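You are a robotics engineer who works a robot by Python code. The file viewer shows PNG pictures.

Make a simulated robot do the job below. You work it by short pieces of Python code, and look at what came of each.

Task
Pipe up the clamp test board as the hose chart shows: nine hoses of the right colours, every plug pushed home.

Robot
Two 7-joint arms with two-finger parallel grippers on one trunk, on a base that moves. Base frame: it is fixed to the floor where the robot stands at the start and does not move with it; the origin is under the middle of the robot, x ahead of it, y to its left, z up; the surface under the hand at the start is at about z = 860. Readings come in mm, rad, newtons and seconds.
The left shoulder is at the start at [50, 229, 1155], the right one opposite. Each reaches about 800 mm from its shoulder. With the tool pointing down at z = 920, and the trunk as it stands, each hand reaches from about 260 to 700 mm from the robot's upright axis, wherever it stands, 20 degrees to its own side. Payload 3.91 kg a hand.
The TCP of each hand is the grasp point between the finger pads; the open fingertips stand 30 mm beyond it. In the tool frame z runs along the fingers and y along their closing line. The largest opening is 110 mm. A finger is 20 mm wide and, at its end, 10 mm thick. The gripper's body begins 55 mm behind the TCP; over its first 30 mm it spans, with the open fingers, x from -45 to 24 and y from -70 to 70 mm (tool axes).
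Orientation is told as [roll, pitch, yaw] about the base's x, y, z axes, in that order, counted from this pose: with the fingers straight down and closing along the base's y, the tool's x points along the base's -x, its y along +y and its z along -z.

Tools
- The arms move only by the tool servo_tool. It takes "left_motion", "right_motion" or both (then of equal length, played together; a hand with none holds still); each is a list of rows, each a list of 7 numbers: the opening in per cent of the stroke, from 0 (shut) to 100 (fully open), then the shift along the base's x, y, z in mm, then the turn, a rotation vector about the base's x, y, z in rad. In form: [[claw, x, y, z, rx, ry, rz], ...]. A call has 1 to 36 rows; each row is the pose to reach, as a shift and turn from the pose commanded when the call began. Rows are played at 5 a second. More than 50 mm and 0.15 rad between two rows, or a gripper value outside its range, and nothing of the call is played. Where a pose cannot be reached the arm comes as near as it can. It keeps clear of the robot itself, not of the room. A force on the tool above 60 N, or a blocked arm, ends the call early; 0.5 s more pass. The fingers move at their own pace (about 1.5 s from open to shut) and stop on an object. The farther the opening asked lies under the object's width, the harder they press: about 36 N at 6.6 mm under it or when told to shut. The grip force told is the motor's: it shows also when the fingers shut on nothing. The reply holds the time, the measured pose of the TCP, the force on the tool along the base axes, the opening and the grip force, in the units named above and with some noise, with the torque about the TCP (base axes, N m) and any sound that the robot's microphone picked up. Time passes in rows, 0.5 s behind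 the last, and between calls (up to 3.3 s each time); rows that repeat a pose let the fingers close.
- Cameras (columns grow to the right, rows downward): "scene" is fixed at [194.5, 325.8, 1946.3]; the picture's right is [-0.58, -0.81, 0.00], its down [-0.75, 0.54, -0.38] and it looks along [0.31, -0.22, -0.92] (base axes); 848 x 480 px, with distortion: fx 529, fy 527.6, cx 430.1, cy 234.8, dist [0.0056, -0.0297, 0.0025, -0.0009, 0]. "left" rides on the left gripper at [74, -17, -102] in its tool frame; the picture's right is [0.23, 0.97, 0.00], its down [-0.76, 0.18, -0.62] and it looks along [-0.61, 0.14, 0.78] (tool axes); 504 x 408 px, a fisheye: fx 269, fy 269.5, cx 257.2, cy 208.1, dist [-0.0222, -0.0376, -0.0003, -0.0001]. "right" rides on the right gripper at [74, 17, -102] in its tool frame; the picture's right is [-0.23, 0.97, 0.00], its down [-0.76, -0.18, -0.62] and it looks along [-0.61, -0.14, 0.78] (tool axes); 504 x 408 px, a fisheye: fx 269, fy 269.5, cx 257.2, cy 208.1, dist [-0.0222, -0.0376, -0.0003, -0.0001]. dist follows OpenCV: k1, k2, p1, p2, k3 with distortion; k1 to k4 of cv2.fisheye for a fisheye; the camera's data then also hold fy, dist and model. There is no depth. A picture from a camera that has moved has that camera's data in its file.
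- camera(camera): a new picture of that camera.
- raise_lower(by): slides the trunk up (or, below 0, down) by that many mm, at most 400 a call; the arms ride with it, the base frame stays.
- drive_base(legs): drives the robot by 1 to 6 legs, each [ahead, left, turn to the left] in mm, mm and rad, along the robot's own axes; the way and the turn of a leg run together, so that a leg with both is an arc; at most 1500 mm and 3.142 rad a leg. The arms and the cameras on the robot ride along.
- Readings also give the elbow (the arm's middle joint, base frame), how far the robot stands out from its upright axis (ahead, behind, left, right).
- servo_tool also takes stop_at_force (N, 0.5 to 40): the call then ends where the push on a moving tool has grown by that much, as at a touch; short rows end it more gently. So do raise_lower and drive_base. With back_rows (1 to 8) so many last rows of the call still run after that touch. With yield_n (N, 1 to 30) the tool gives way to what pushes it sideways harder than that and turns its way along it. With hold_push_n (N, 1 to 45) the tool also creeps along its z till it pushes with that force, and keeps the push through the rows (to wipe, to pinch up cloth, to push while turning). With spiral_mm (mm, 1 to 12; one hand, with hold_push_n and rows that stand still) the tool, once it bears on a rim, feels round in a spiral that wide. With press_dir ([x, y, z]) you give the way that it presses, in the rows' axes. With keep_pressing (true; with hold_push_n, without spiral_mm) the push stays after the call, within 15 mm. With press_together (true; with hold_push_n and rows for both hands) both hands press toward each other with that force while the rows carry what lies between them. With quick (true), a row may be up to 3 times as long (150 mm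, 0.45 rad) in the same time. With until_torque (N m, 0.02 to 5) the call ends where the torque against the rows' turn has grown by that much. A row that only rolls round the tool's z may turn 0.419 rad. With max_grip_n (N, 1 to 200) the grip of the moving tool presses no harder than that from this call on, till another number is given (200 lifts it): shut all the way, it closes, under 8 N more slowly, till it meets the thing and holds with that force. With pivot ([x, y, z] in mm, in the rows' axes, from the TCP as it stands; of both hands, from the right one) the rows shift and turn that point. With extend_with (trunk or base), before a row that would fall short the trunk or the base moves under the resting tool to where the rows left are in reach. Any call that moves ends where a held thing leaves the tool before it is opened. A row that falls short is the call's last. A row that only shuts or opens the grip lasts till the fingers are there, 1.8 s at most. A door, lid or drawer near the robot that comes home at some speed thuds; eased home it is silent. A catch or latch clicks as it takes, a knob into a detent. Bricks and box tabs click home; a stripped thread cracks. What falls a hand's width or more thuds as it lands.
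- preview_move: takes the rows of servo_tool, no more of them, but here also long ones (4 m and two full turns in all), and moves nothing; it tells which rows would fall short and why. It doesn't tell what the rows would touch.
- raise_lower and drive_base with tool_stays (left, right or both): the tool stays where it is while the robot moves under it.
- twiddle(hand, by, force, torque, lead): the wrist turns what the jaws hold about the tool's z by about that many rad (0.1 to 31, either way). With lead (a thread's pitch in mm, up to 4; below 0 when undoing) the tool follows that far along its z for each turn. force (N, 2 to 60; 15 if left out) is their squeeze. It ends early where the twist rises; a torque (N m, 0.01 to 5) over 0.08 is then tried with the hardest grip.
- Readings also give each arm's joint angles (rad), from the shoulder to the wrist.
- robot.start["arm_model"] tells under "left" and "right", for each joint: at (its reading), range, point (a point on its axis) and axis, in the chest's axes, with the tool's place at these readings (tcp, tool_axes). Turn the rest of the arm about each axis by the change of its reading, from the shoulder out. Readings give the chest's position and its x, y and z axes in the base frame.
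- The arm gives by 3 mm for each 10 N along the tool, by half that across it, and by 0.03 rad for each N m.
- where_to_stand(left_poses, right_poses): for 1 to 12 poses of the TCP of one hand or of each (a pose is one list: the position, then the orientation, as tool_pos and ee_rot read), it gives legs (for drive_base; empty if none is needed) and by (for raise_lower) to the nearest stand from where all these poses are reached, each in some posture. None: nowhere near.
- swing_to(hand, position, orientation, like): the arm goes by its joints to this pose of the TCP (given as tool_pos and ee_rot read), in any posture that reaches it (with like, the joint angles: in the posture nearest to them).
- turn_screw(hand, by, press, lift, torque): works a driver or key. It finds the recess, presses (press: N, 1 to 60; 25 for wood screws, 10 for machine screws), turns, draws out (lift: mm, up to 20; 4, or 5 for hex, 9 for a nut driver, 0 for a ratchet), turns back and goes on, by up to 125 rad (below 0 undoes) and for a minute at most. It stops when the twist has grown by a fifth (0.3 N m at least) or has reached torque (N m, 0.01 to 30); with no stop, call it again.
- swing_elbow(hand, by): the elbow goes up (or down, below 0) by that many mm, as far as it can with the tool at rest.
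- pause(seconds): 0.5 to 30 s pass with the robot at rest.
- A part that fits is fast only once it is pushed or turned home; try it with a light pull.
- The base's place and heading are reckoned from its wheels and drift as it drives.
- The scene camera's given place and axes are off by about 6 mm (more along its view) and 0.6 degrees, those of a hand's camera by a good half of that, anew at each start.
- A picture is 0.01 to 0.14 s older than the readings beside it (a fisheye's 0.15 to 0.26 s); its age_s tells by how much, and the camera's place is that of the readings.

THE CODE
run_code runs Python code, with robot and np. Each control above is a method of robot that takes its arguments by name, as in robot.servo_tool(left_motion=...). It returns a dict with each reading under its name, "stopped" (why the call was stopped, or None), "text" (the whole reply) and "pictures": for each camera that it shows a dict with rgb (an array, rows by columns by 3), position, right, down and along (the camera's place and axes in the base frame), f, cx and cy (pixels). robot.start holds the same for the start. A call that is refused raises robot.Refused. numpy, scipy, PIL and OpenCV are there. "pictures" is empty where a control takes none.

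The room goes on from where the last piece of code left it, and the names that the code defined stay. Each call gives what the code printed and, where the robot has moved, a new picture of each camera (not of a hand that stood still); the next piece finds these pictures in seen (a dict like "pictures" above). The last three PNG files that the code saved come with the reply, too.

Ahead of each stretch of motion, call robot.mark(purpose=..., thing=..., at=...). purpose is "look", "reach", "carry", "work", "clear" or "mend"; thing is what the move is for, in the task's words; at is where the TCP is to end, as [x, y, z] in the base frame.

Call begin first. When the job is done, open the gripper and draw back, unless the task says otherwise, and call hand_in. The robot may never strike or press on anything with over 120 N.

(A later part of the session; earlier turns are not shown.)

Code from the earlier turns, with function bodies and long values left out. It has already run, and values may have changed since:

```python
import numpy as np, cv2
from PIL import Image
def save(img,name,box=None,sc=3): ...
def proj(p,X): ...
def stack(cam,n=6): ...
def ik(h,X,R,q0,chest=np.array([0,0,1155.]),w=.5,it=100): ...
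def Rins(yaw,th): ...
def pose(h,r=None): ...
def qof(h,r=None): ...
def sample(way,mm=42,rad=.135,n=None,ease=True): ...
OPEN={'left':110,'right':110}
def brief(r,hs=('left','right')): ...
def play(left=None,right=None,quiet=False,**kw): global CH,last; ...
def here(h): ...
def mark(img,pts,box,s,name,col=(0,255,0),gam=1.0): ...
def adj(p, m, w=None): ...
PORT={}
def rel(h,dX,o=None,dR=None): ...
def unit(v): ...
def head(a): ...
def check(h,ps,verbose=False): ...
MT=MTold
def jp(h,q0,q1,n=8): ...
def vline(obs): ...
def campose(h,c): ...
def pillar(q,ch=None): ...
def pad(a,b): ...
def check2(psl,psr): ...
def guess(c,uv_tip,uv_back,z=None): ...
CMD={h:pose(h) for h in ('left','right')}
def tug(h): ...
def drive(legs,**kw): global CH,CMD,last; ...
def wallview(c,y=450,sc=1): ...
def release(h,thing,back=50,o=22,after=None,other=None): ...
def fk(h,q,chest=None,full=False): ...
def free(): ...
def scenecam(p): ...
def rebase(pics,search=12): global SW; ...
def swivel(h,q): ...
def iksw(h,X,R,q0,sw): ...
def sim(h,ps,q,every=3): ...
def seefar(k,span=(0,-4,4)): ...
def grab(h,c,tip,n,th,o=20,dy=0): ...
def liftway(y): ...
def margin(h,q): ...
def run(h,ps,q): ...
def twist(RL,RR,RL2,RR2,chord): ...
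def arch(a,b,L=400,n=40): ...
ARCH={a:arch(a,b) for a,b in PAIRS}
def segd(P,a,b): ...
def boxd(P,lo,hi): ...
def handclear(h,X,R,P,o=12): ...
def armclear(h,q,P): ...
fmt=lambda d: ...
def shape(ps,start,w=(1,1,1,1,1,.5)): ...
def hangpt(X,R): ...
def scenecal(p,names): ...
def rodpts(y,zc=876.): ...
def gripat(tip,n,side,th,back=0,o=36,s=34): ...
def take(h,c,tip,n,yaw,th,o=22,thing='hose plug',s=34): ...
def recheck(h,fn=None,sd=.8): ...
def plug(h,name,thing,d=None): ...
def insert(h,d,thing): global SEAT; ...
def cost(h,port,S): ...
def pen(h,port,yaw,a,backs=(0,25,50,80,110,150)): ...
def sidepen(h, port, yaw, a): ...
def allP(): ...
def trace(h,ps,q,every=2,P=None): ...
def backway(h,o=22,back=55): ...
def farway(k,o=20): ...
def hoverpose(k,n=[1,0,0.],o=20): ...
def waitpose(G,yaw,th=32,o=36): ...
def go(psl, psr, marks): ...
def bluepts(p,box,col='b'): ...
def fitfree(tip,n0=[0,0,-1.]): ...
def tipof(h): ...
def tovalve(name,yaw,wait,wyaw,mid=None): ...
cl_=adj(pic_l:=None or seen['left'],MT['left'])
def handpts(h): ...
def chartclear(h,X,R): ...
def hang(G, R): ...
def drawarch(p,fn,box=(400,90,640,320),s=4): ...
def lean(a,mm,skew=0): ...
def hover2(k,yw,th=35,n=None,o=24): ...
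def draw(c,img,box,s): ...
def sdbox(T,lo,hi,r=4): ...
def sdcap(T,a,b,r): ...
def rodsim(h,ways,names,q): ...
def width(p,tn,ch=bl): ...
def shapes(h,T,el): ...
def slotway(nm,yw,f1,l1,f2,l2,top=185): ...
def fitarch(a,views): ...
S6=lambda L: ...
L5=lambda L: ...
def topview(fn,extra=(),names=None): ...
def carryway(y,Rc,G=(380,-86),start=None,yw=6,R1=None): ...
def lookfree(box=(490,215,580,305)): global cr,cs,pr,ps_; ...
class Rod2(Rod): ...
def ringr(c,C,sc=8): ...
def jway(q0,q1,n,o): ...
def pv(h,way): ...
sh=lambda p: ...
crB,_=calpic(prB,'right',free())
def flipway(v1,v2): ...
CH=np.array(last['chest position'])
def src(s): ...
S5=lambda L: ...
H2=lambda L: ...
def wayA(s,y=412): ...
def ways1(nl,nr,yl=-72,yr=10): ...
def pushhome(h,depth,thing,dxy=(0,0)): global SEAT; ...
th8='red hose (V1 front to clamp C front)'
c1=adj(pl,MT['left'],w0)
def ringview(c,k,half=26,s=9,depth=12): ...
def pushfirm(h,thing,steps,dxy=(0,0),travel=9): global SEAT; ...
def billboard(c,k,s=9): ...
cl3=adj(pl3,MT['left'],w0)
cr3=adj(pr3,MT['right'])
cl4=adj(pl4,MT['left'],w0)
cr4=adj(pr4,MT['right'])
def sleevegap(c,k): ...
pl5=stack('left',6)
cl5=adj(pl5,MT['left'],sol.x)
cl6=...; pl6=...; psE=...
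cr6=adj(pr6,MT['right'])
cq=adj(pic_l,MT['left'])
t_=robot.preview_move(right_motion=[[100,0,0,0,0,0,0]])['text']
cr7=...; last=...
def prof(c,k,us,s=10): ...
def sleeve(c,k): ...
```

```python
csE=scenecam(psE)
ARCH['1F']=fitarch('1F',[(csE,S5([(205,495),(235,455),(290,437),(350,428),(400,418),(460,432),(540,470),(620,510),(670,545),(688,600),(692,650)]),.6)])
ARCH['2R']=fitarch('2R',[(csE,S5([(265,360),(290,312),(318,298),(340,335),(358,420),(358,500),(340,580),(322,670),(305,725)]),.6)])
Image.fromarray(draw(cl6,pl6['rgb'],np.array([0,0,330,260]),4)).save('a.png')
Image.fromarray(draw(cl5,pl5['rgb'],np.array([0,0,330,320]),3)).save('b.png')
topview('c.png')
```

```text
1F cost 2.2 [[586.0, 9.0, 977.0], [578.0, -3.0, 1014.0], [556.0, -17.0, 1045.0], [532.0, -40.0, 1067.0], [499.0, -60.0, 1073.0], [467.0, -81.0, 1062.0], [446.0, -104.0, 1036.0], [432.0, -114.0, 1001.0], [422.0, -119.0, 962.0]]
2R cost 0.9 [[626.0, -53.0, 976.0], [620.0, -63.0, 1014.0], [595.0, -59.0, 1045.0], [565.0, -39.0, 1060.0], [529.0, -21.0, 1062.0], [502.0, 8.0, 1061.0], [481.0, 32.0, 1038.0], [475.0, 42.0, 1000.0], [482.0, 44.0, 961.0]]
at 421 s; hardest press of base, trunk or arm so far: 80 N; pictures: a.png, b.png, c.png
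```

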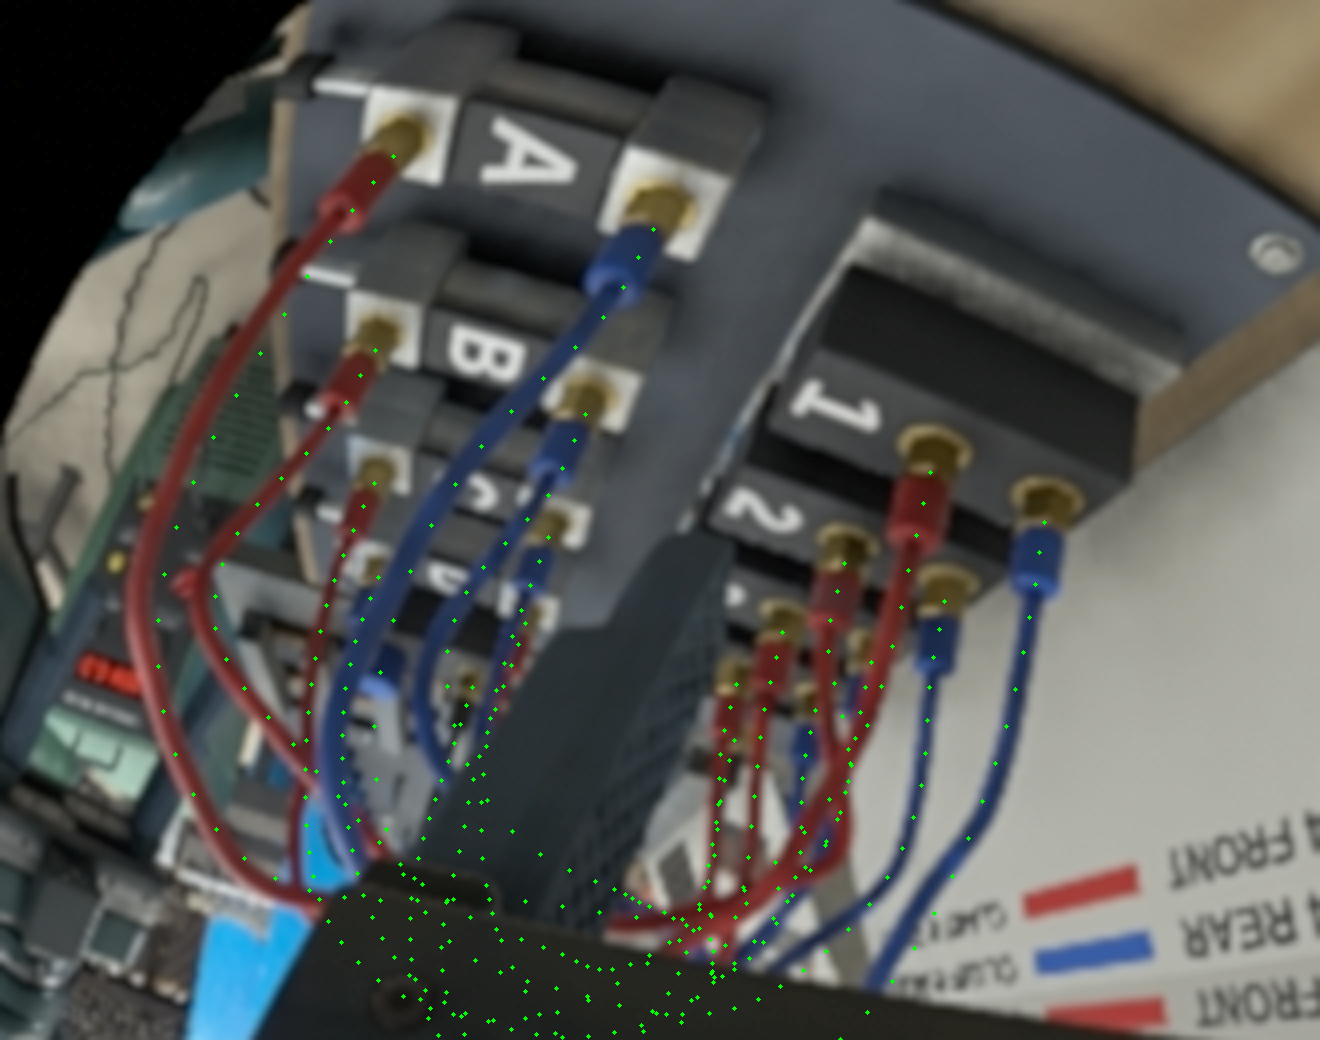

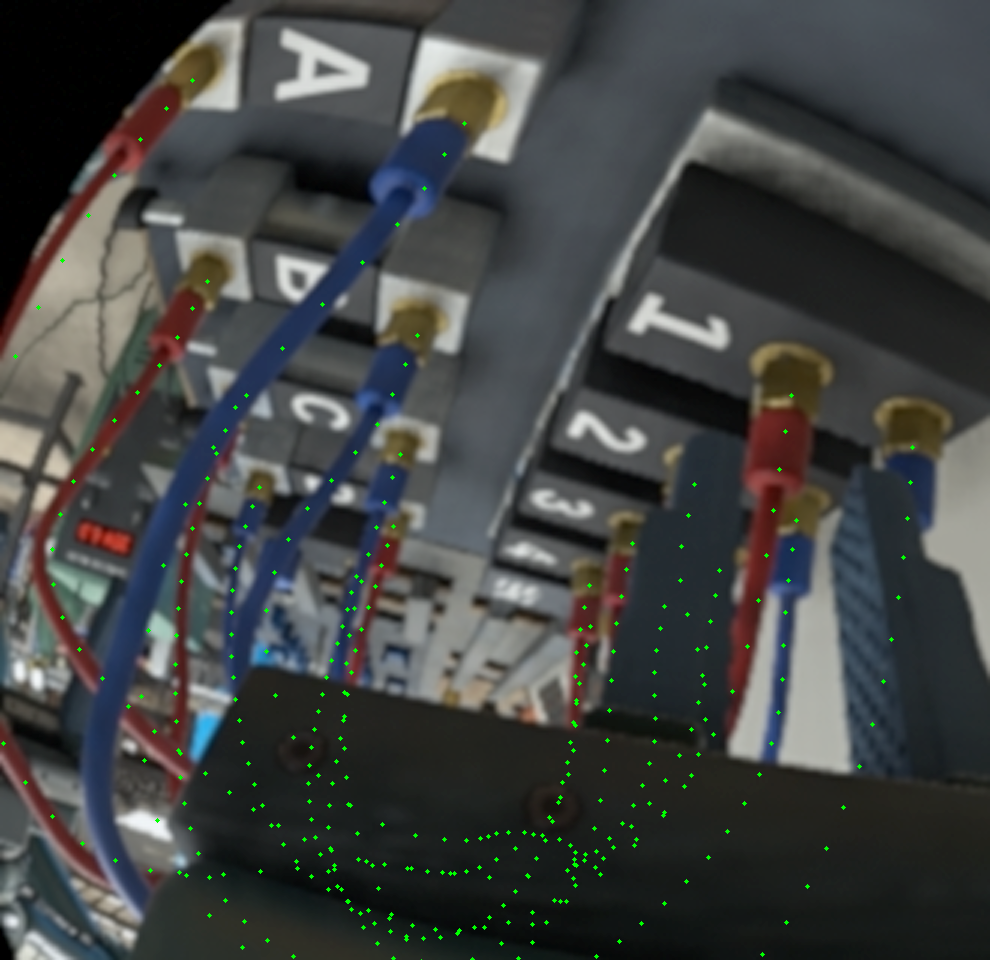

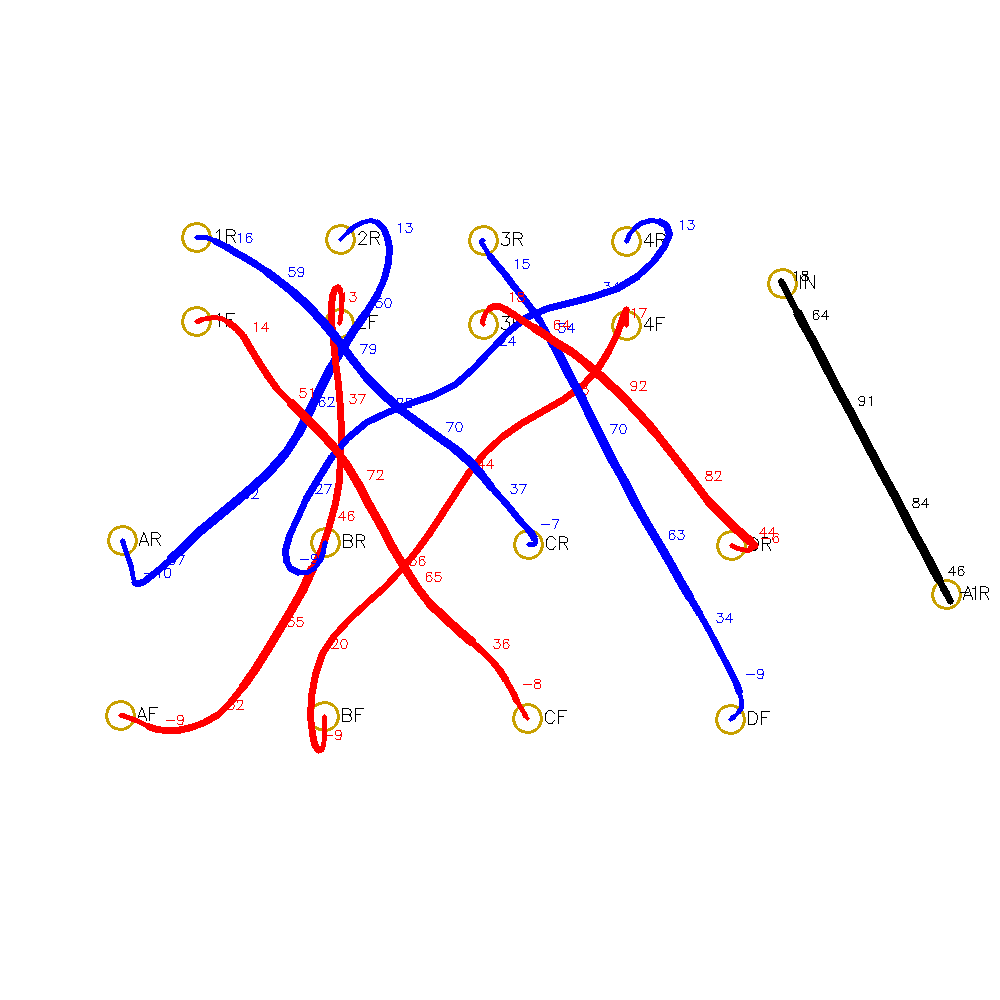

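```python
def seatgrip(k,yaw,tilt,zg=24.5,o=20,tz=23):
    R=Rins(yaw,tilt);return (PORT[k]+[0,0,zg]-R@np.array([0,0,tz]),R,o)
def dens(P): return np.vstack([np.linspace(P[i],P[i+1],4,endpoint=False) for i in range(len(P)-1)])
AD={a:dens(ARCH[a]) for a in ARCH}
def pen(X,R,o=20,skip=None):
    out={}
    for a,P in AD.items():
        T=(P-X)@R
        d=dict(body=boxd(T,[-45,-58,-90],[24,58,-55]),neck=segd(T,np.array([0,0,-100.]),np.array([0,0,-190.]))-40,cam=segd(T,np.array([30,-17,-125.]),np.array([80,-17,-108.]))-20,
               fing=np.minimum(boxd(T,[-10,o/2,-55],[10,o/2+14,30]),boxd(T,[-10,-o/2-14,-55],[10,-o/2,30])))
        for p_,v in d.items():
            i=v.argmin()
            if v[i]-3<3: out[a+p_]=(int(round(v[i]-3)),int(P[i,2]))
    return out
q0=qof('left')
for tilt in (38,45,52,58):
    for yaw in (-112,-118,-124):
        X,R,_=seatgrip('BR',yaw,tilt);q,e=ik('left',X,R,q0,CH);print(tilt,yaw,pen(X,R),q,'e%.0f'%e,fk('left',q,CH,True)[2][3].round())
for tilt in (55,60,65):
    X,R,_=seatgrip('2R',-90.6,tilt);q,e=ik('left',X,R,q0,CH);print('2R',tilt,pen(X,R),q,'e%.0f'%e,fk('left',q,CH,True)[2][3].round(),'chart %.0f'%chartclear('left',X,R),'low %.0f'%(X+handpts('left')[[*range(8),*range(12,20)]]@R.T)[:,2].min())
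```

```text
38 -112 {'2Rbody': (-16, 989), '2Rneck': (2, 1033), '4Rbody': (-4, 1008)} [ 1.42  1.42 -1.26  1.99 -0.93  1.42  2.03] e0 [ 329.  292. 1040.]
38 -118 {'2Rbody': (-10, 977), '4Rbody': (-3, 1008), '1Fbody': (0, 1003)} [ 1.41  1.37 -1.25  1.94 -0.92  1.49  1.95] e0 [ 341.  285. 1038.]
38 -124 {'2Rbody': (-5, 1016), '2Fbody': (-2, 1035), '4Rbody': (-2, 1008), '1Fbody': (-4, 994)} [ 1.4   1.33 -1.24  1.9  -0.91  1.56  1.87] e0 [ 353.  278. 1035.]
45 -112 {'2Rbody': (-17, 982), '1Fbody': (1, 1030)} [ 1.38  1.45 -1.28  1.95 -0.82  1.37  1.92] e0 [ 321.  296. 1039.]
45 -118 {'2Rbody': (-10, 977), '1Fbody': (-1, 970)} [ 1.37  1.39 -1.26  1.9  -0.82  1.46  1.85] e0 [ 335.  289. 1036.]
45 -124 {'2Rbody': (-6, 1021), '1Fbody': (-8, 982)} [ 1.36  1.34 -1.24  1.85 -0.81  1.54  1.79] e0 [ 349.  280. 1032.]
52 -112 {'2Rbody': (-17, 982), '1Fbody': (2, 1024)} [ 1.35  1.47 -1.31  1.91 -0.71  1.34  1.81] e0 [ 315.  299. 1038.]
52 -118 {'2Rbody': (-10, 977), '1Fbody': (-3, 958)} [ 1.32  1.41 -1.28  1.86 -0.71  1.43  1.75] e0 [ 331.  291. 1033.]
52 -124 {'2Rbody': (-4, 974), '1Fbody': (-10, 970)} [ 1.31  1.35 -1.25  1.8  -0.71  1.53  1.7 ] e0 [ 346.  282. 1028.]
58 -112 {'2Rbody': (-16, 982)} [ 1.31  1.48 -1.33  1.88 -0.6   1.32  1.71] e0 [ 312.  300. 1037.]
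58 -118 {'2Rbody': (-10, 977), '1Fbody': (-4, 950)} [ 1.28  1.41 -1.29  1.82 -0.61  1.43  1.67] e0 [ 329.  292. 1031.]
58 -124 {'2Rbody': (-4, 974), '1Fbody': (-12, 960)} [ 1.26  1.35 -1.25  1.76 -0.62  1.53  1.64] e0 [ 345.  282. 1024.]
2R 55 {'1Rbody': (-10, 1014), '1Fbody': (-4, 1016)} [ 1.3   1.3  -1.2   1.62 -0.79  1.2   2.01] e0 [ 358.  274. 1025.] chart 26 low 919
2R 60 {'1Rbody': (-5, 1012), '1Fbody': (1, 1012)} [ 1.26  1.32 -1.2   1.6  -0.69  1.16  1.92] e0 [ 353.  277. 1022.] chart 24 low 907
2R 65 {'1Rbody': (-1, 1007)} [ 1.2   1.33 -1.19  1.59 -0.59  1.13  1.83] e0 [ 349.  279. 1018.] chart 21 low 894
at 421 s; hardest press of base, trunk or arm so far: 80 N; pictures: none, as the robot has not moved
```

```python
XB,RB,_=seatgrip('BR',-120.5,43);bk=-head(-120.5);off=np.array([.8,1.8,-3.])
XB=XB+off
wB=[here('left'),(XB+bk*140+[0,0,52],Rins(-108,41),45),(XB+bk*85+[0,0,22],RB,24),(XB+bk*30+[0,0,15],RB,22)]
psl=sample(wB,mm=24,rad=.12)
q=qof('left')
for X,R,o in psl+[(XB+bk*15+[0,0,8],RB,22),(XB,RB,22)]:
    q,e=ik('left',X,R,q,CH);P=X-off+handpts('left')@R.T;print(X.round(),q,fk('left',q,CH,True)[2][3].round(),'chart %.0f'%chartclear('left',X,R),'low %.0f'%P[:,2].min(),pen(X-off,R,o*1.05))
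check('left',psl)
```

```text
[ 569.  135. 1033.] [ 1.62  1.59 -1.15  1.65 -1.04  1.63  2.33] [ 280.  313. 1053.] chart 119 low 1005 {}
[ 571.  132. 1027.] [ 1.6   1.56 -1.17  1.6  -0.99  1.66  2.21] [ 288.  310. 1053.] chart 113 low 999 {}
[ 571.  127. 1019.] [ 1.58  1.53 -1.18  1.56 -0.95  1.69  2.09] [ 297.  306. 1052.] chart 103 low 992 {}
[ 572.  120. 1009.] [ 1.56  1.5  -1.2   1.53 -0.92  1.72  1.99] [ 307.  303. 1051.] chart 93 low 982 {}
[572. 111. 998.] [ 1.54  1.46 -1.21  1.5  -0.9   1.74  1.88] [ 317.  298. 1050.] chart 84 low 972 {}
[572. 101. 987.] [ 1.51  1.42 -1.23  1.48 -0.88  1.77  1.78] [ 329.  292. 1047.] chart 76 low 961 {}
[566.  86. 974.] [ 1.48  1.39 -1.24  1.5  -0.86  1.77  1.71] [ 336.  288. 1044.] chart 73 low 948 {}
[555.  69. 962.] [ 1.46  1.39 -1.26  1.55 -0.84  1.75  1.69] [ 337.  288. 1042.] chart 77 low 936 {}
[544.  50. 955.] [ 1.44  1.38 -1.26  1.61 -0.83  1.73  1.67] [ 341.  286. 1040.] chart 79 low 929 {}
[532.  31. 950.] [ 1.43  1.38 -1.27  1.69 -0.82  1.66  1.72] [ 339.  287. 1040.] chart 87 low 925 {}
[520.  11. 948.] [ 1.43  1.38 -1.27  1.77 -0.82  1.61  1.77] [ 339.  287. 1039.] chart 98 low 922 {'2Rbody': (-1, 1021), '1Fbody': (-7, 1024)}
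[516.   4. 948.] [ 1.43  1.38 -1.27  1.8  -0.82  1.59  1.79] [ 339.  286. 1039.] chart 101 low 922 {'2Rbody': (-7, 1021), '1Fbody': (-9, 1026)}
[509.  -9. 941.] [ 1.42  1.38 -1.28  1.84 -0.83  1.54  1.81] [ 340.  286. 1038.] chart 106 low 915 {'2Rbody': (-10, 1024), '1Fbody': (-9, 1026)}
[501. -22. 933.] [ 1.4   1.37 -1.29  1.89 -0.84  1.49  1.83] [ 341.  285. 1036.] chart 111 low 907 {'2Rbody': (-8, 974), '1Fbody': (-4, 979)}
left 12 rows; err 0.0 pillar 134 elbow z min 1039 end q [ 1.43  1.38 -1.27  1.8  -0.82  1.59  1.79] el [ 339.  286. 1039.] | every row is in reach
at 421 s; hardest press of base, trunk or arm so far: 80 N; pictures: scene
```

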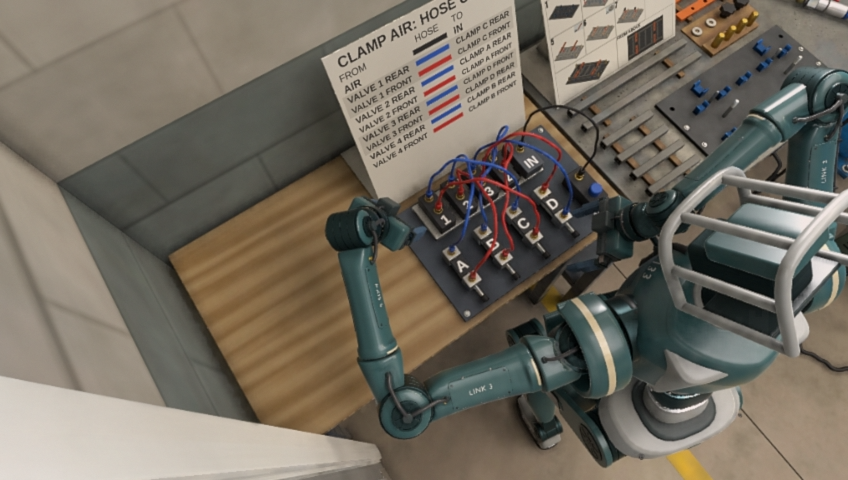

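```python
robot.mark(purpose='mend',thing='blue plug in clamp B rear',at=list(map(float,psl[-1][0])))
r=play(left=psl+[psl[-1]])
pl8=stack('left',6);cl8=adj(pl8,MT['left'])
Image.fromarray(mark(pl8['rgb'],proj(cl8,[PORT[k] for k in ('BR','BF','CR','CF','AR')]),(140,50,400,240),4,None,gam=.7)).save('a.png')
Image.fromarray(np.hstack([billboard(cl8,k) for k in ('BR','BF','CR','CF','AR')])).save('b.png')
```

```text
t 424.9 stopped: None
left [514.5   3.1 950.7] F [-0.4, 0.2, 1.0] T [-0.01, -0.02, 0.03] w 22.1 g 0.0 q [ 1.46  1.38 -1.31  1.81 -0.82  1.58  1.79] el [ 340.  288. 1046.]
  >> left joints allow a turn about the tool's z of: [4.887, -1.222]
  >> hardest press of base, trunk or arm so far: 80 N
  >> stops so far: 1
at 425 s; hardest press of base, trunk or arm so far: 80 N; pictures: scene, left, a.png, b.png
```

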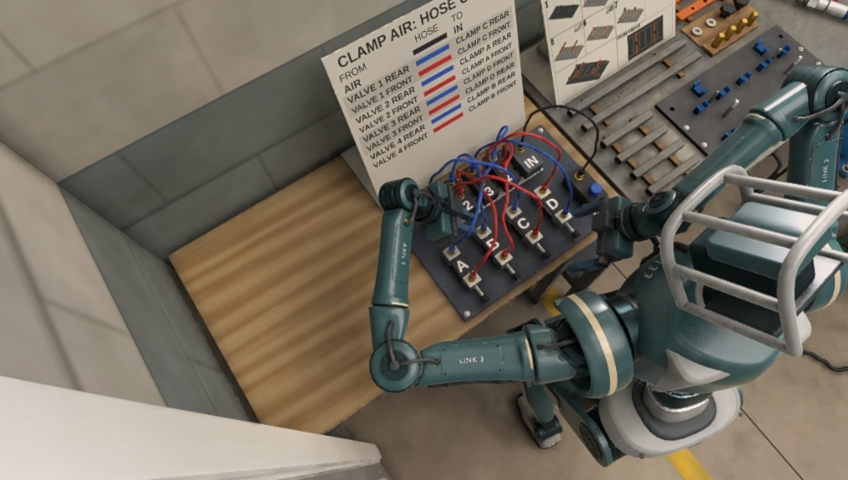

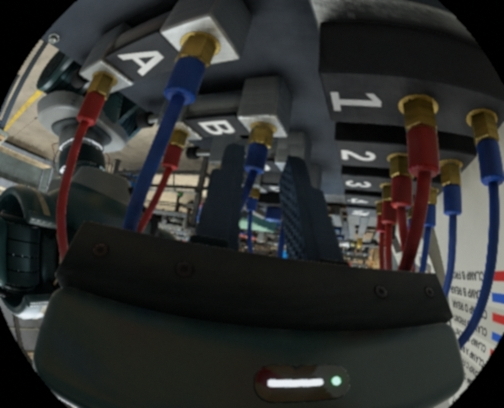

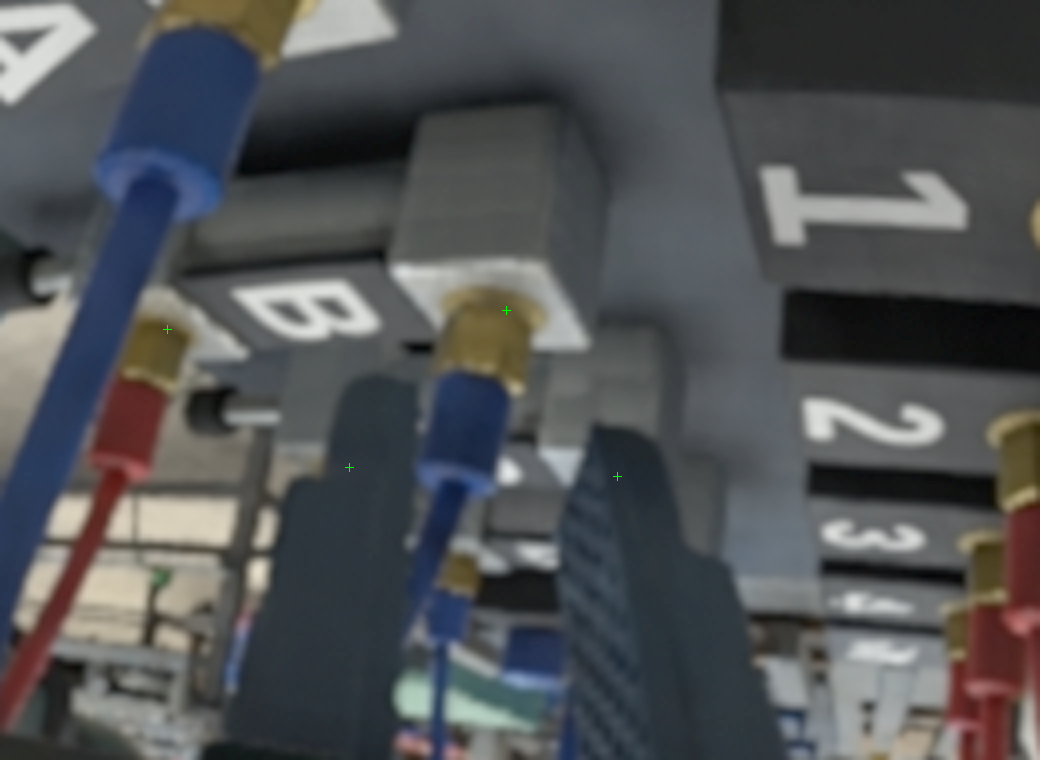

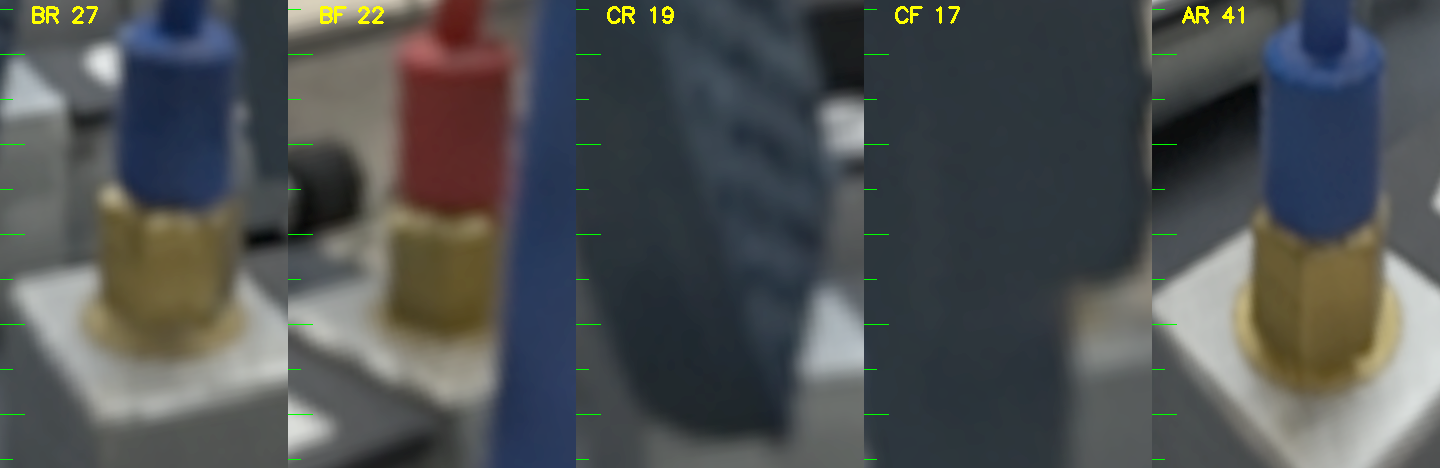

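```python
def repush(k,c,yaw,tilt,du,thing,o=22,dh=0):
    v=c['position']-PORT[k];u=np.cross([0,0,1.],unit([v[0],v[1],0]))
    Xt,R,_=seatgrip(k,yaw,tilt);dd=Xt+u*du+[0,0,dh]-campose('left',c)[0];print('move',dd)
    X=CMD['left'][0]+dd;R=CMD['left'][1]
    robot.mark(purpose='mend',thing=thing,at=list(map(float,X)))
    lat=np.cross([0,0,1.],head(yaw));dl=lat*(dd@lat)
    r=play(left=[rel('left',(dd-dl)*f+dl*min(1,f*2.5),o) for f in (.25,.55,.85,1.)],stop_at_force=6,quiet=True);print(r['stopped'],r['left_tool_pos'],r['left_ft_force'])
    if r['stopped']: return None
    r=play(left=[(X,R,0)]*3)
    pa=stack('left',5)
    f=np.array(r['left_ft_force']);dxy=np.clip(f[:2]*.2,-1.5,1.5)
    z0=r['left_tool_pos'][2];A=X+[dxy[0],dxy[1],0]
    r=play(left=[(A-[0,0,z],R,0) for z in (3,7,11,14,15,15,15)])
    print('went %.1f'%(z0-r['left_tool_pos'][2]))
    pb=stack('left',5)
    save((255*(np.hstack([pa['rgb'][100:200,205:325],pb['rgb'][100:200,205:325]])/255.)**.7).astype(np.uint8),'a.png',None,6)
    return A,R
resB=repush('BR',cl8,-120.5,43,3.4,'blue plug in clamp B rear')
```

```text
move [-16.5  -25.1  -16.66]
None [500.6, -21.6, 934.5] [1.7, 2.9, 1.6]
t 427.7 stopped: None
left [497.8 -21.3 933.3] F [-0.2, 2.6, 2.8] T [-0.03, -0.03, 0.06] w 13.4 g 35.4 q [ 1.43  1.38 -1.32  1.9  -0.85  1.48  1.84] el [ 342.  288. 1040.]
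  >> left joints allow a turn about the tool's z of: [4.887, -1.222]
  >> hardest press of base, trunk or arm so far: 80 N
  >> stops so far: 1
t 429.2 stopped: None
left [499.3 -21.5 931.2] F [-3.4, 2.9, 31.7] T [-0.04, 0.18, -0.09] w 12.9 g 35.7 q [ 1.41  1.38 -1.32  1.89 -0.84  1.48  1.81] el [ 340.  287. 1041.]
  >> left joints allow a turn about the tool's z of: [4.887, -1.222]
  >> hardest press of base, trunk or arm so far: 80 N
  >> stops so far: 1
went 2.1
at 429 s; hardest press of base, trunk or arm so far: 80 N; pictures: scene, left, a.png
```

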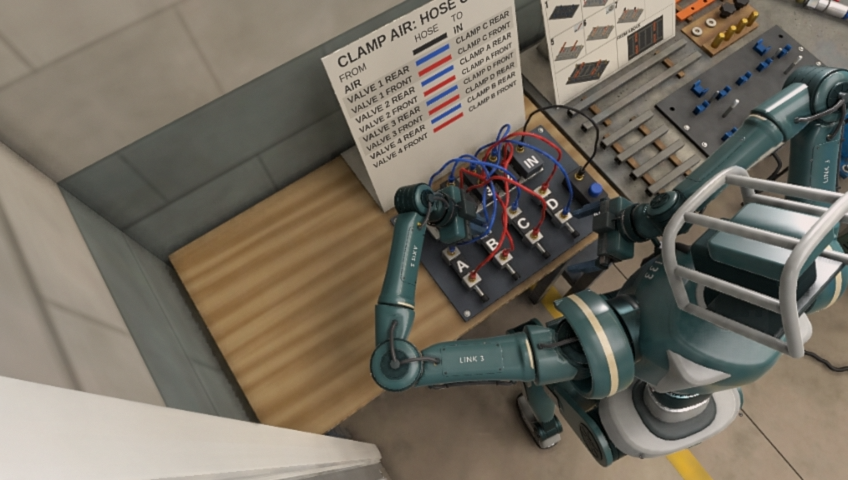

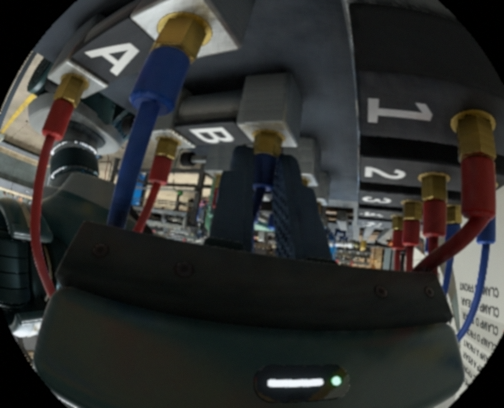

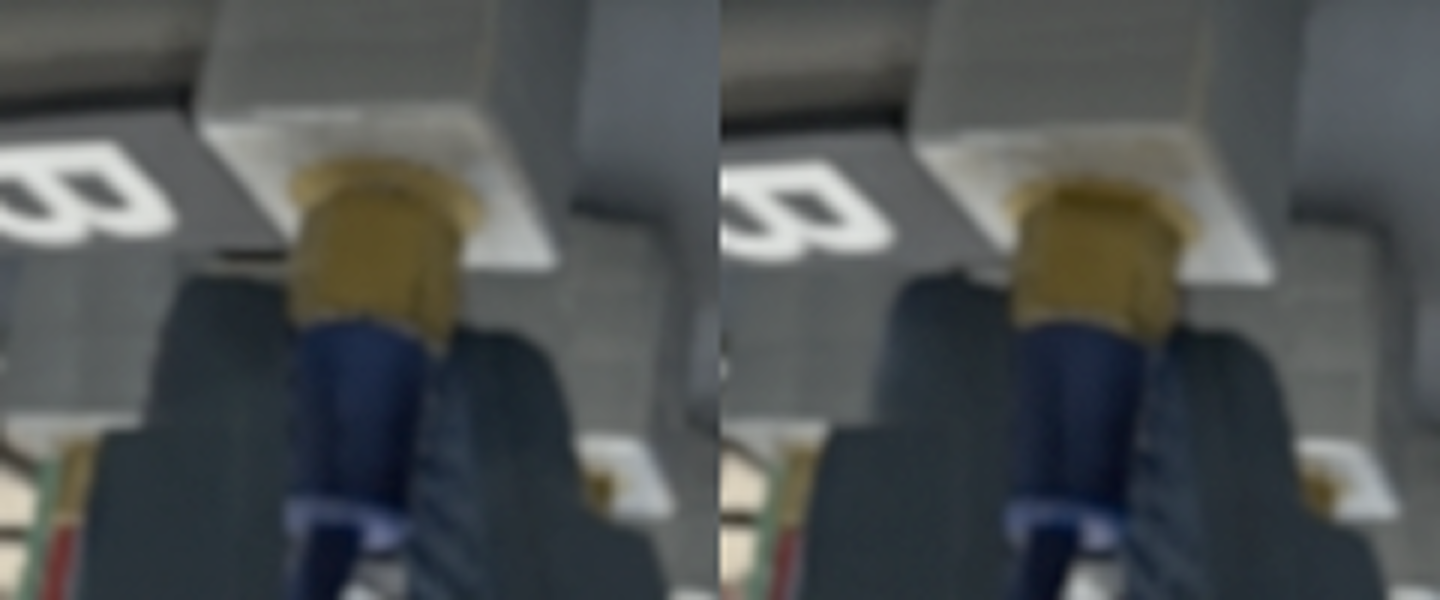

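```python
A,R=resB;Xb=A+[-.4,.4,-3.5]
X2,R2,_=seatgrip('2R',-90.6,62);X2=X2+[.8,1.8,-2.]
wl=[(Xb,R,22),(Xb+bk*30+[0,0,16],R,22),(Xb+bk*85+[0,0,25],R,22),(np.array([585,88,982.]),Rins(-105,54),22),(X2-R2[:,2]*100,R2,22)]
psl=[(Xb-[0,0,5],R,0),(Xb-[0,0,1],R,0)]+[wl[0]]*3+sample(wl,mm=22,rad=.12)
q=qof('left')
for X,R_,o in psl[4:]:
    q,e=ik('left',X,R_,q,CH);P=X+handpts('left')@R_.T;print(X.round(),q,fk('left',q,CH,True)[2][3].round(),'chart %.0f'%chartclear('left',X,R_),'low %.0f'%P[:,2].min(),pen(X,R_,o*1.05))
if check('left',psl):
    r=go(psl+[psl[-1]],None,[(0,'clear','blue plug in clamp B rear','left'),(10,'mend','blue plug in valve 2 rear','left')])
    pl9=stack('left',6);cl9=adj(pl9,MT['left'])
    Image.fromarray(mark(pl9['rgb'],proj(cl9,[PORT[k] for k in ('1R','1F','2R','2F')]),(140,50,400,240),4,None,gam=.7)).save('a.png')
    Image.fromarray(np.hstack([billboard(cl9,k) for k in ('1R','1F','2R','BR','AR')])).save('b.png')
```

```text
[499. -20. 928.] [ 1.41  1.38 -1.33  1.89 -0.85  1.47  1.81] [ 338.  286. 1040.] chart 110 low 899 {'2Rbody': (-11, 972), '1Fbody': (-3, 970)}
[505. -11. 935.] [ 1.42  1.38 -1.32  1.86 -0.84  1.51  1.8 ] [ 337.  287. 1041.] chart 108 low 906 {'2Rbody': (-11, 1019), '1Fbody': (-3, 1018)}
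[514.   5. 944.] [ 1.44  1.39 -1.31  1.8  -0.82  1.57  1.77] [ 336.  287. 1043.] chart 102 low 915 {'2Rbody': (-7, 1014), '1Fbody': (-5, 1024)}
[524.  23. 947.] [ 1.44  1.39 -1.3   1.73 -0.82  1.63  1.72] [ 335.  288. 1043.] chart 94 low 919 {'1Fbody': (0, 1016)}
[535.  42. 950.] [ 1.45  1.39 -1.3   1.66 -0.82  1.68  1.68] [ 335.  288. 1044.] chart 85 low 921 {}
[547.  58. 955.] [ 1.45  1.38 -1.29  1.58 -0.81  1.72  1.65] [ 336.  287. 1044.] chart 79 low 926 {}
[560.  72. 964.] [ 1.45  1.39 -1.29  1.5  -0.77  1.72  1.65] [ 334.  289. 1045.] chart 71 low 936 {}
[573.  84. 975.] [ 1.45  1.4  -1.28  1.43 -0.72  1.71  1.67] [ 333.  289. 1045.] chart 64 low 948 {}
[587.  88. 983.] [ 1.45  1.4  -1.28  1.38 -0.67  1.67  1.7 ] [ 333.  289. 1045.] chart 56 low 955 {}
[602.  84. 987.] [ 1.44  1.4  -1.28  1.37 -0.62  1.58  1.74] [ 331.  290. 1044.] chart 48 low 953 {}
[616.  72. 990.] [ 1.42  1.41 -1.28  1.39 -0.58  1.46  1.79] [ 330.  291. 1043.] chart 39 low 948 {}
[621.  67. 991.] [ 1.41  1.41 -1.28  1.4  -0.57  1.42  1.8 ] [ 329.  291. 1043.] chart 36 low 946 {}
left 16 rows; err 0.0 pillar 156 elbow z min 1039 end q [ 1.41  1.41 -1.28  1.4  -0.57  1.42  1.8 ] el [ 329.  291. 1043.] | every row is in reach
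t 433.3 stopped: None
left [619.   66.6 994.6] F [-0.2, 0.9, -0.5] T [-0.02, 0.02, -0.01] w 22.0 g 0.1 q [ 1.38  1.42 -1.23  1.42 -0.58  1.42  1.82] el [ 328.  293. 1044.]
  >> left joints allow a turn about the tool's z of: [4.887, -1.222]
  >> hardest press of base, trunk or arm so far: 80 N
  >> stops so far: 1
at 433 s; hardest press of base, trunk or arm so far: 80 N; pictures: scene, left, a.png, b.png
```

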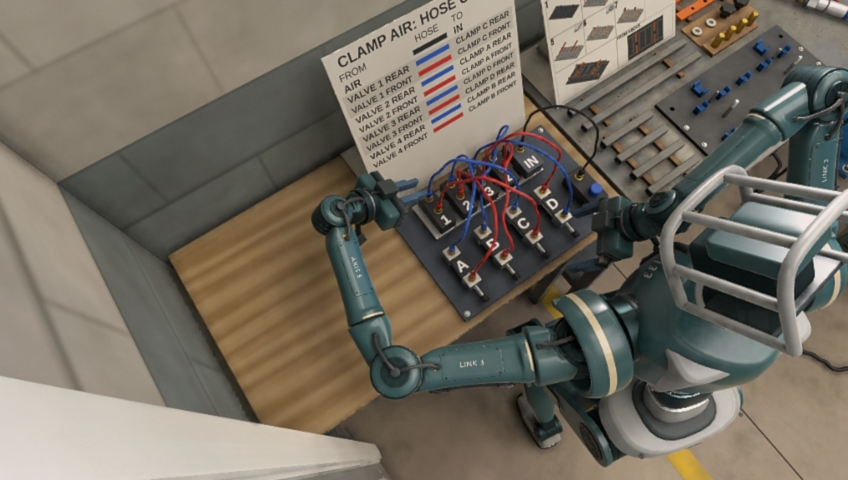

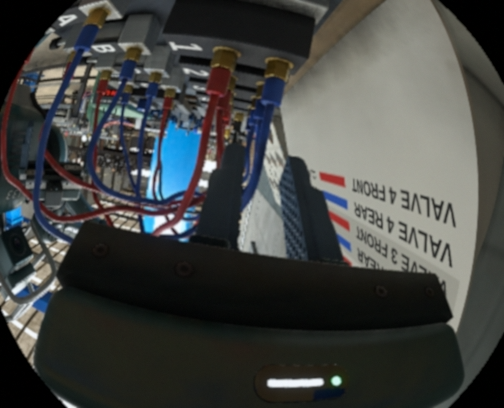

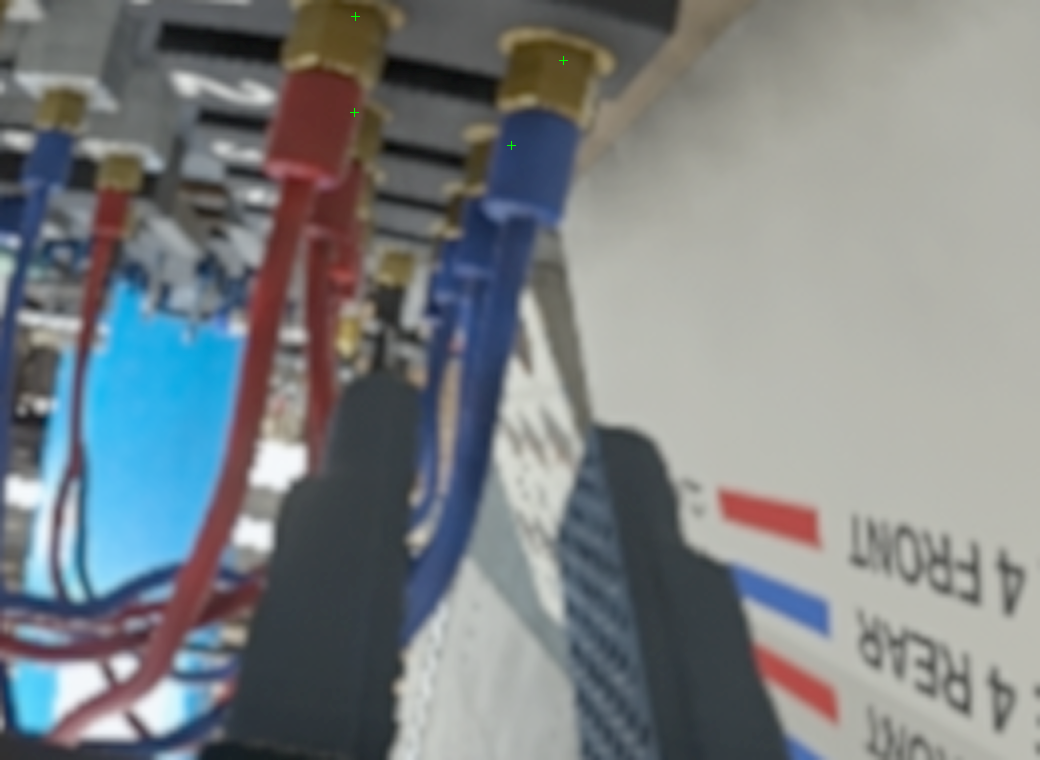

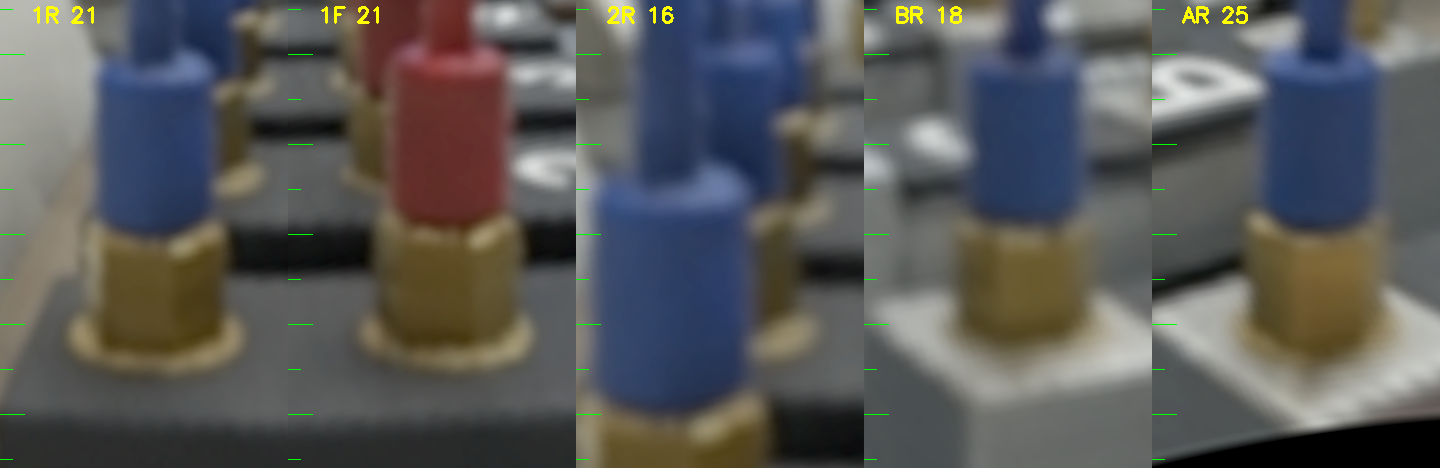

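```python
Xt,R,_=seatgrip('2R',-90.6,62);dd=Xt+[-1.,0,-.5]-campose('left',cl9)[0];print(dd)
X=CMD['left'][0]+dd;R=CMD['left'][1];z_=R[:,2]
robot.mark(purpose='mend',thing='blue plug in valve 2 rear',at=list(map(float,X)))
r=play(left=[(X-z_*b,R,21) for b in (88,70,50,32,20)],quiet=True);print(r['stopped'],r['left_tool_pos'],r['left_ft_force'])
if not r['stopped'] and np.linalg.norm(r['left_ft_force'])<5:
    r=play(left=[(X-z_*b,R,21) for b in (12,5,0)],stop_at_force=6,quiet=True);print(r['stopped'],r['left_tool_pos'],r['left_ft_force'])
    if not r['stopped']:
        r=play(left=[(X,R,0)]*3)
pa=stack('left',5);save((255*(pa['rgb']/255.)**.7).astype(np.uint8),'a.png',(190,70,350,230),6)
```

```text
[ -1.55 -88.64 -47.84]
None [617.6, -5.6, 955.1] [0.3, 0.6, 0.7]
None [618.2, -24.8, 945.2] [0.3, 0.4, 0.1]
t 439.1 stopped: None
left [618.4 -24.8 945.4] F [0.6, 0.0, 1.5] T [0.03, -0.04, -0.01] w 12.7 g 35.6 q [ 1.28  1.32 -1.27  1.6  -0.63  1.12  1.86] el [ 352.  277. 1032.]
  >> left joints allow a turn about the tool's z of: [5.061, -1.222]
  >> hardest press of base, trunk or arm so far: 80 N
  >> stops so far: 1
at 439 s; hardest press of base, trunk or arm so far: 80 N; pictures: scene, left, a.png
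```

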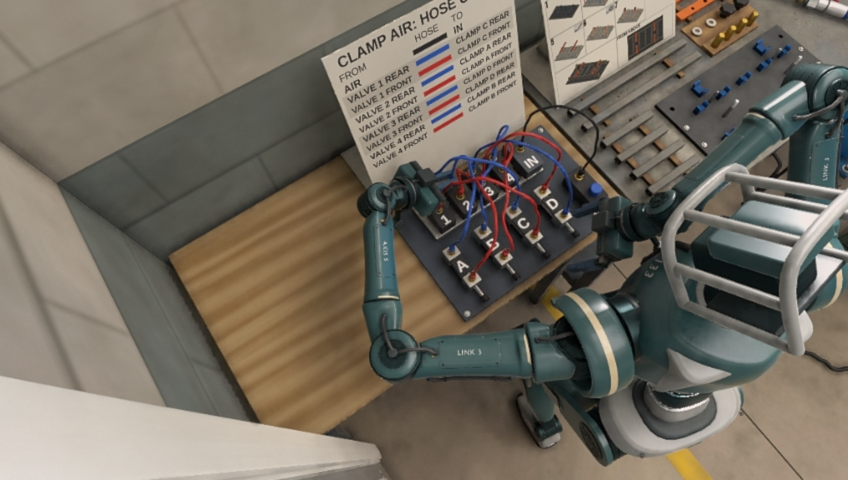

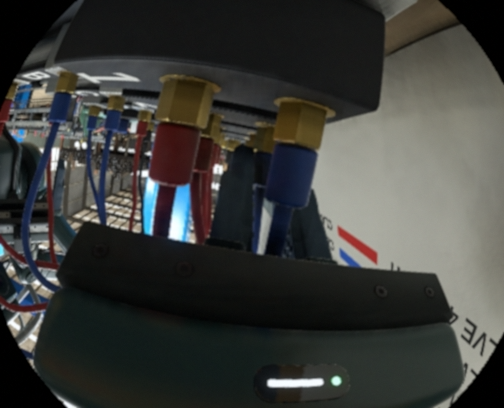

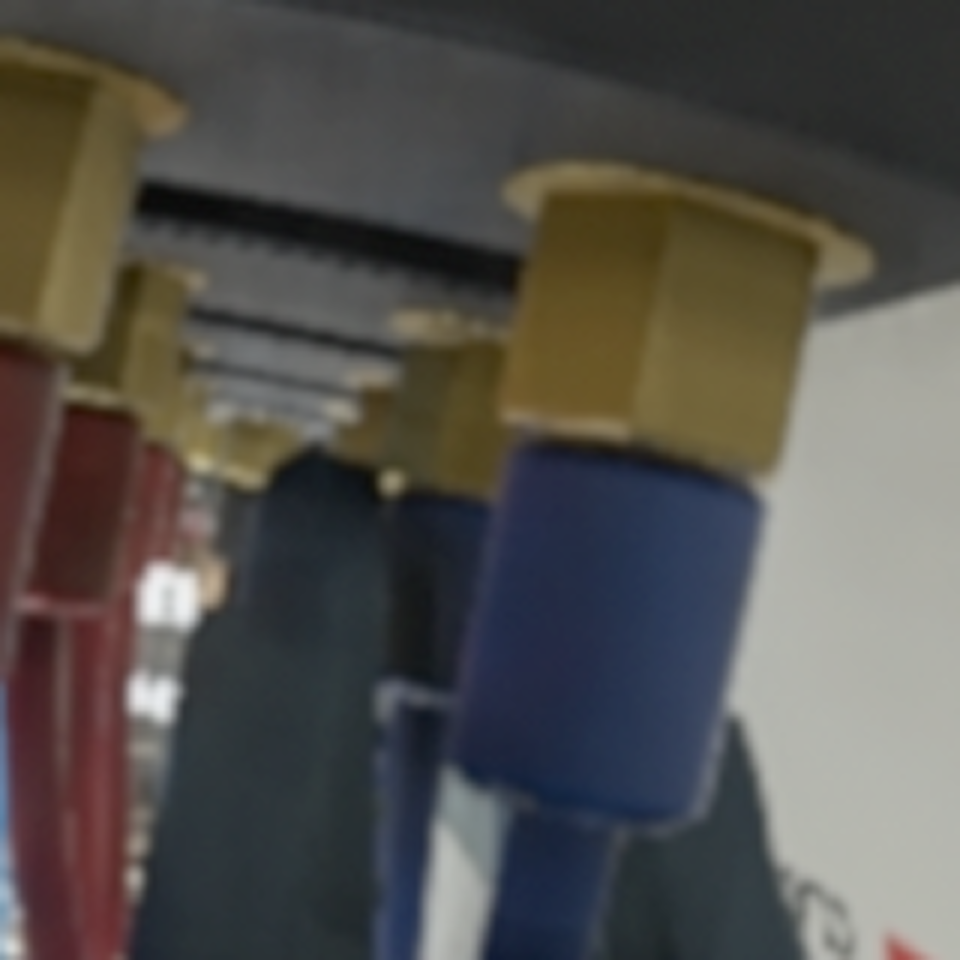

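```python
z0=last['left_tool_pos'][2];A=X.copy()
robot.mark(purpose='mend',thing='blue plug in valve 2 rear',at=list(map(float,X-[0,0,2])))
r=play(left=[(A-[0,0,z],R,0) for z in (3,7,11,14,14,14,14)])
print('went %.1f'%(z0-r['left_tool_pos'][2]))
pb=stack('left',5)
save((255*(np.hstack([pa['rgb'][100:200,205:305],pb['rgb'][100:200,205:305]])/255.)**.7).astype(np.uint8),'a.png',None,7)
```

```text
t 440.6 stopped: None
left [619.7 -23.9 942.3] F [-2.0, 0.1, 21.7] T [-0.5, 0.04, -0.03] w 12.7 g 35.5 q [ 1.26  1.32 -1.27  1.59 -0.6   1.12  1.82] el [ 350.  281. 1028.]
  >> left joints allow a turn about the tool's z of: [5.061, -1.222]
  >> hardest press of base, trunk or arm so far: 80 N
  >> stops so far: 1
went 3.1
at 441 s; hardest press of base, trunk or arm so far: 80 N; pictures: scene, a.png
```

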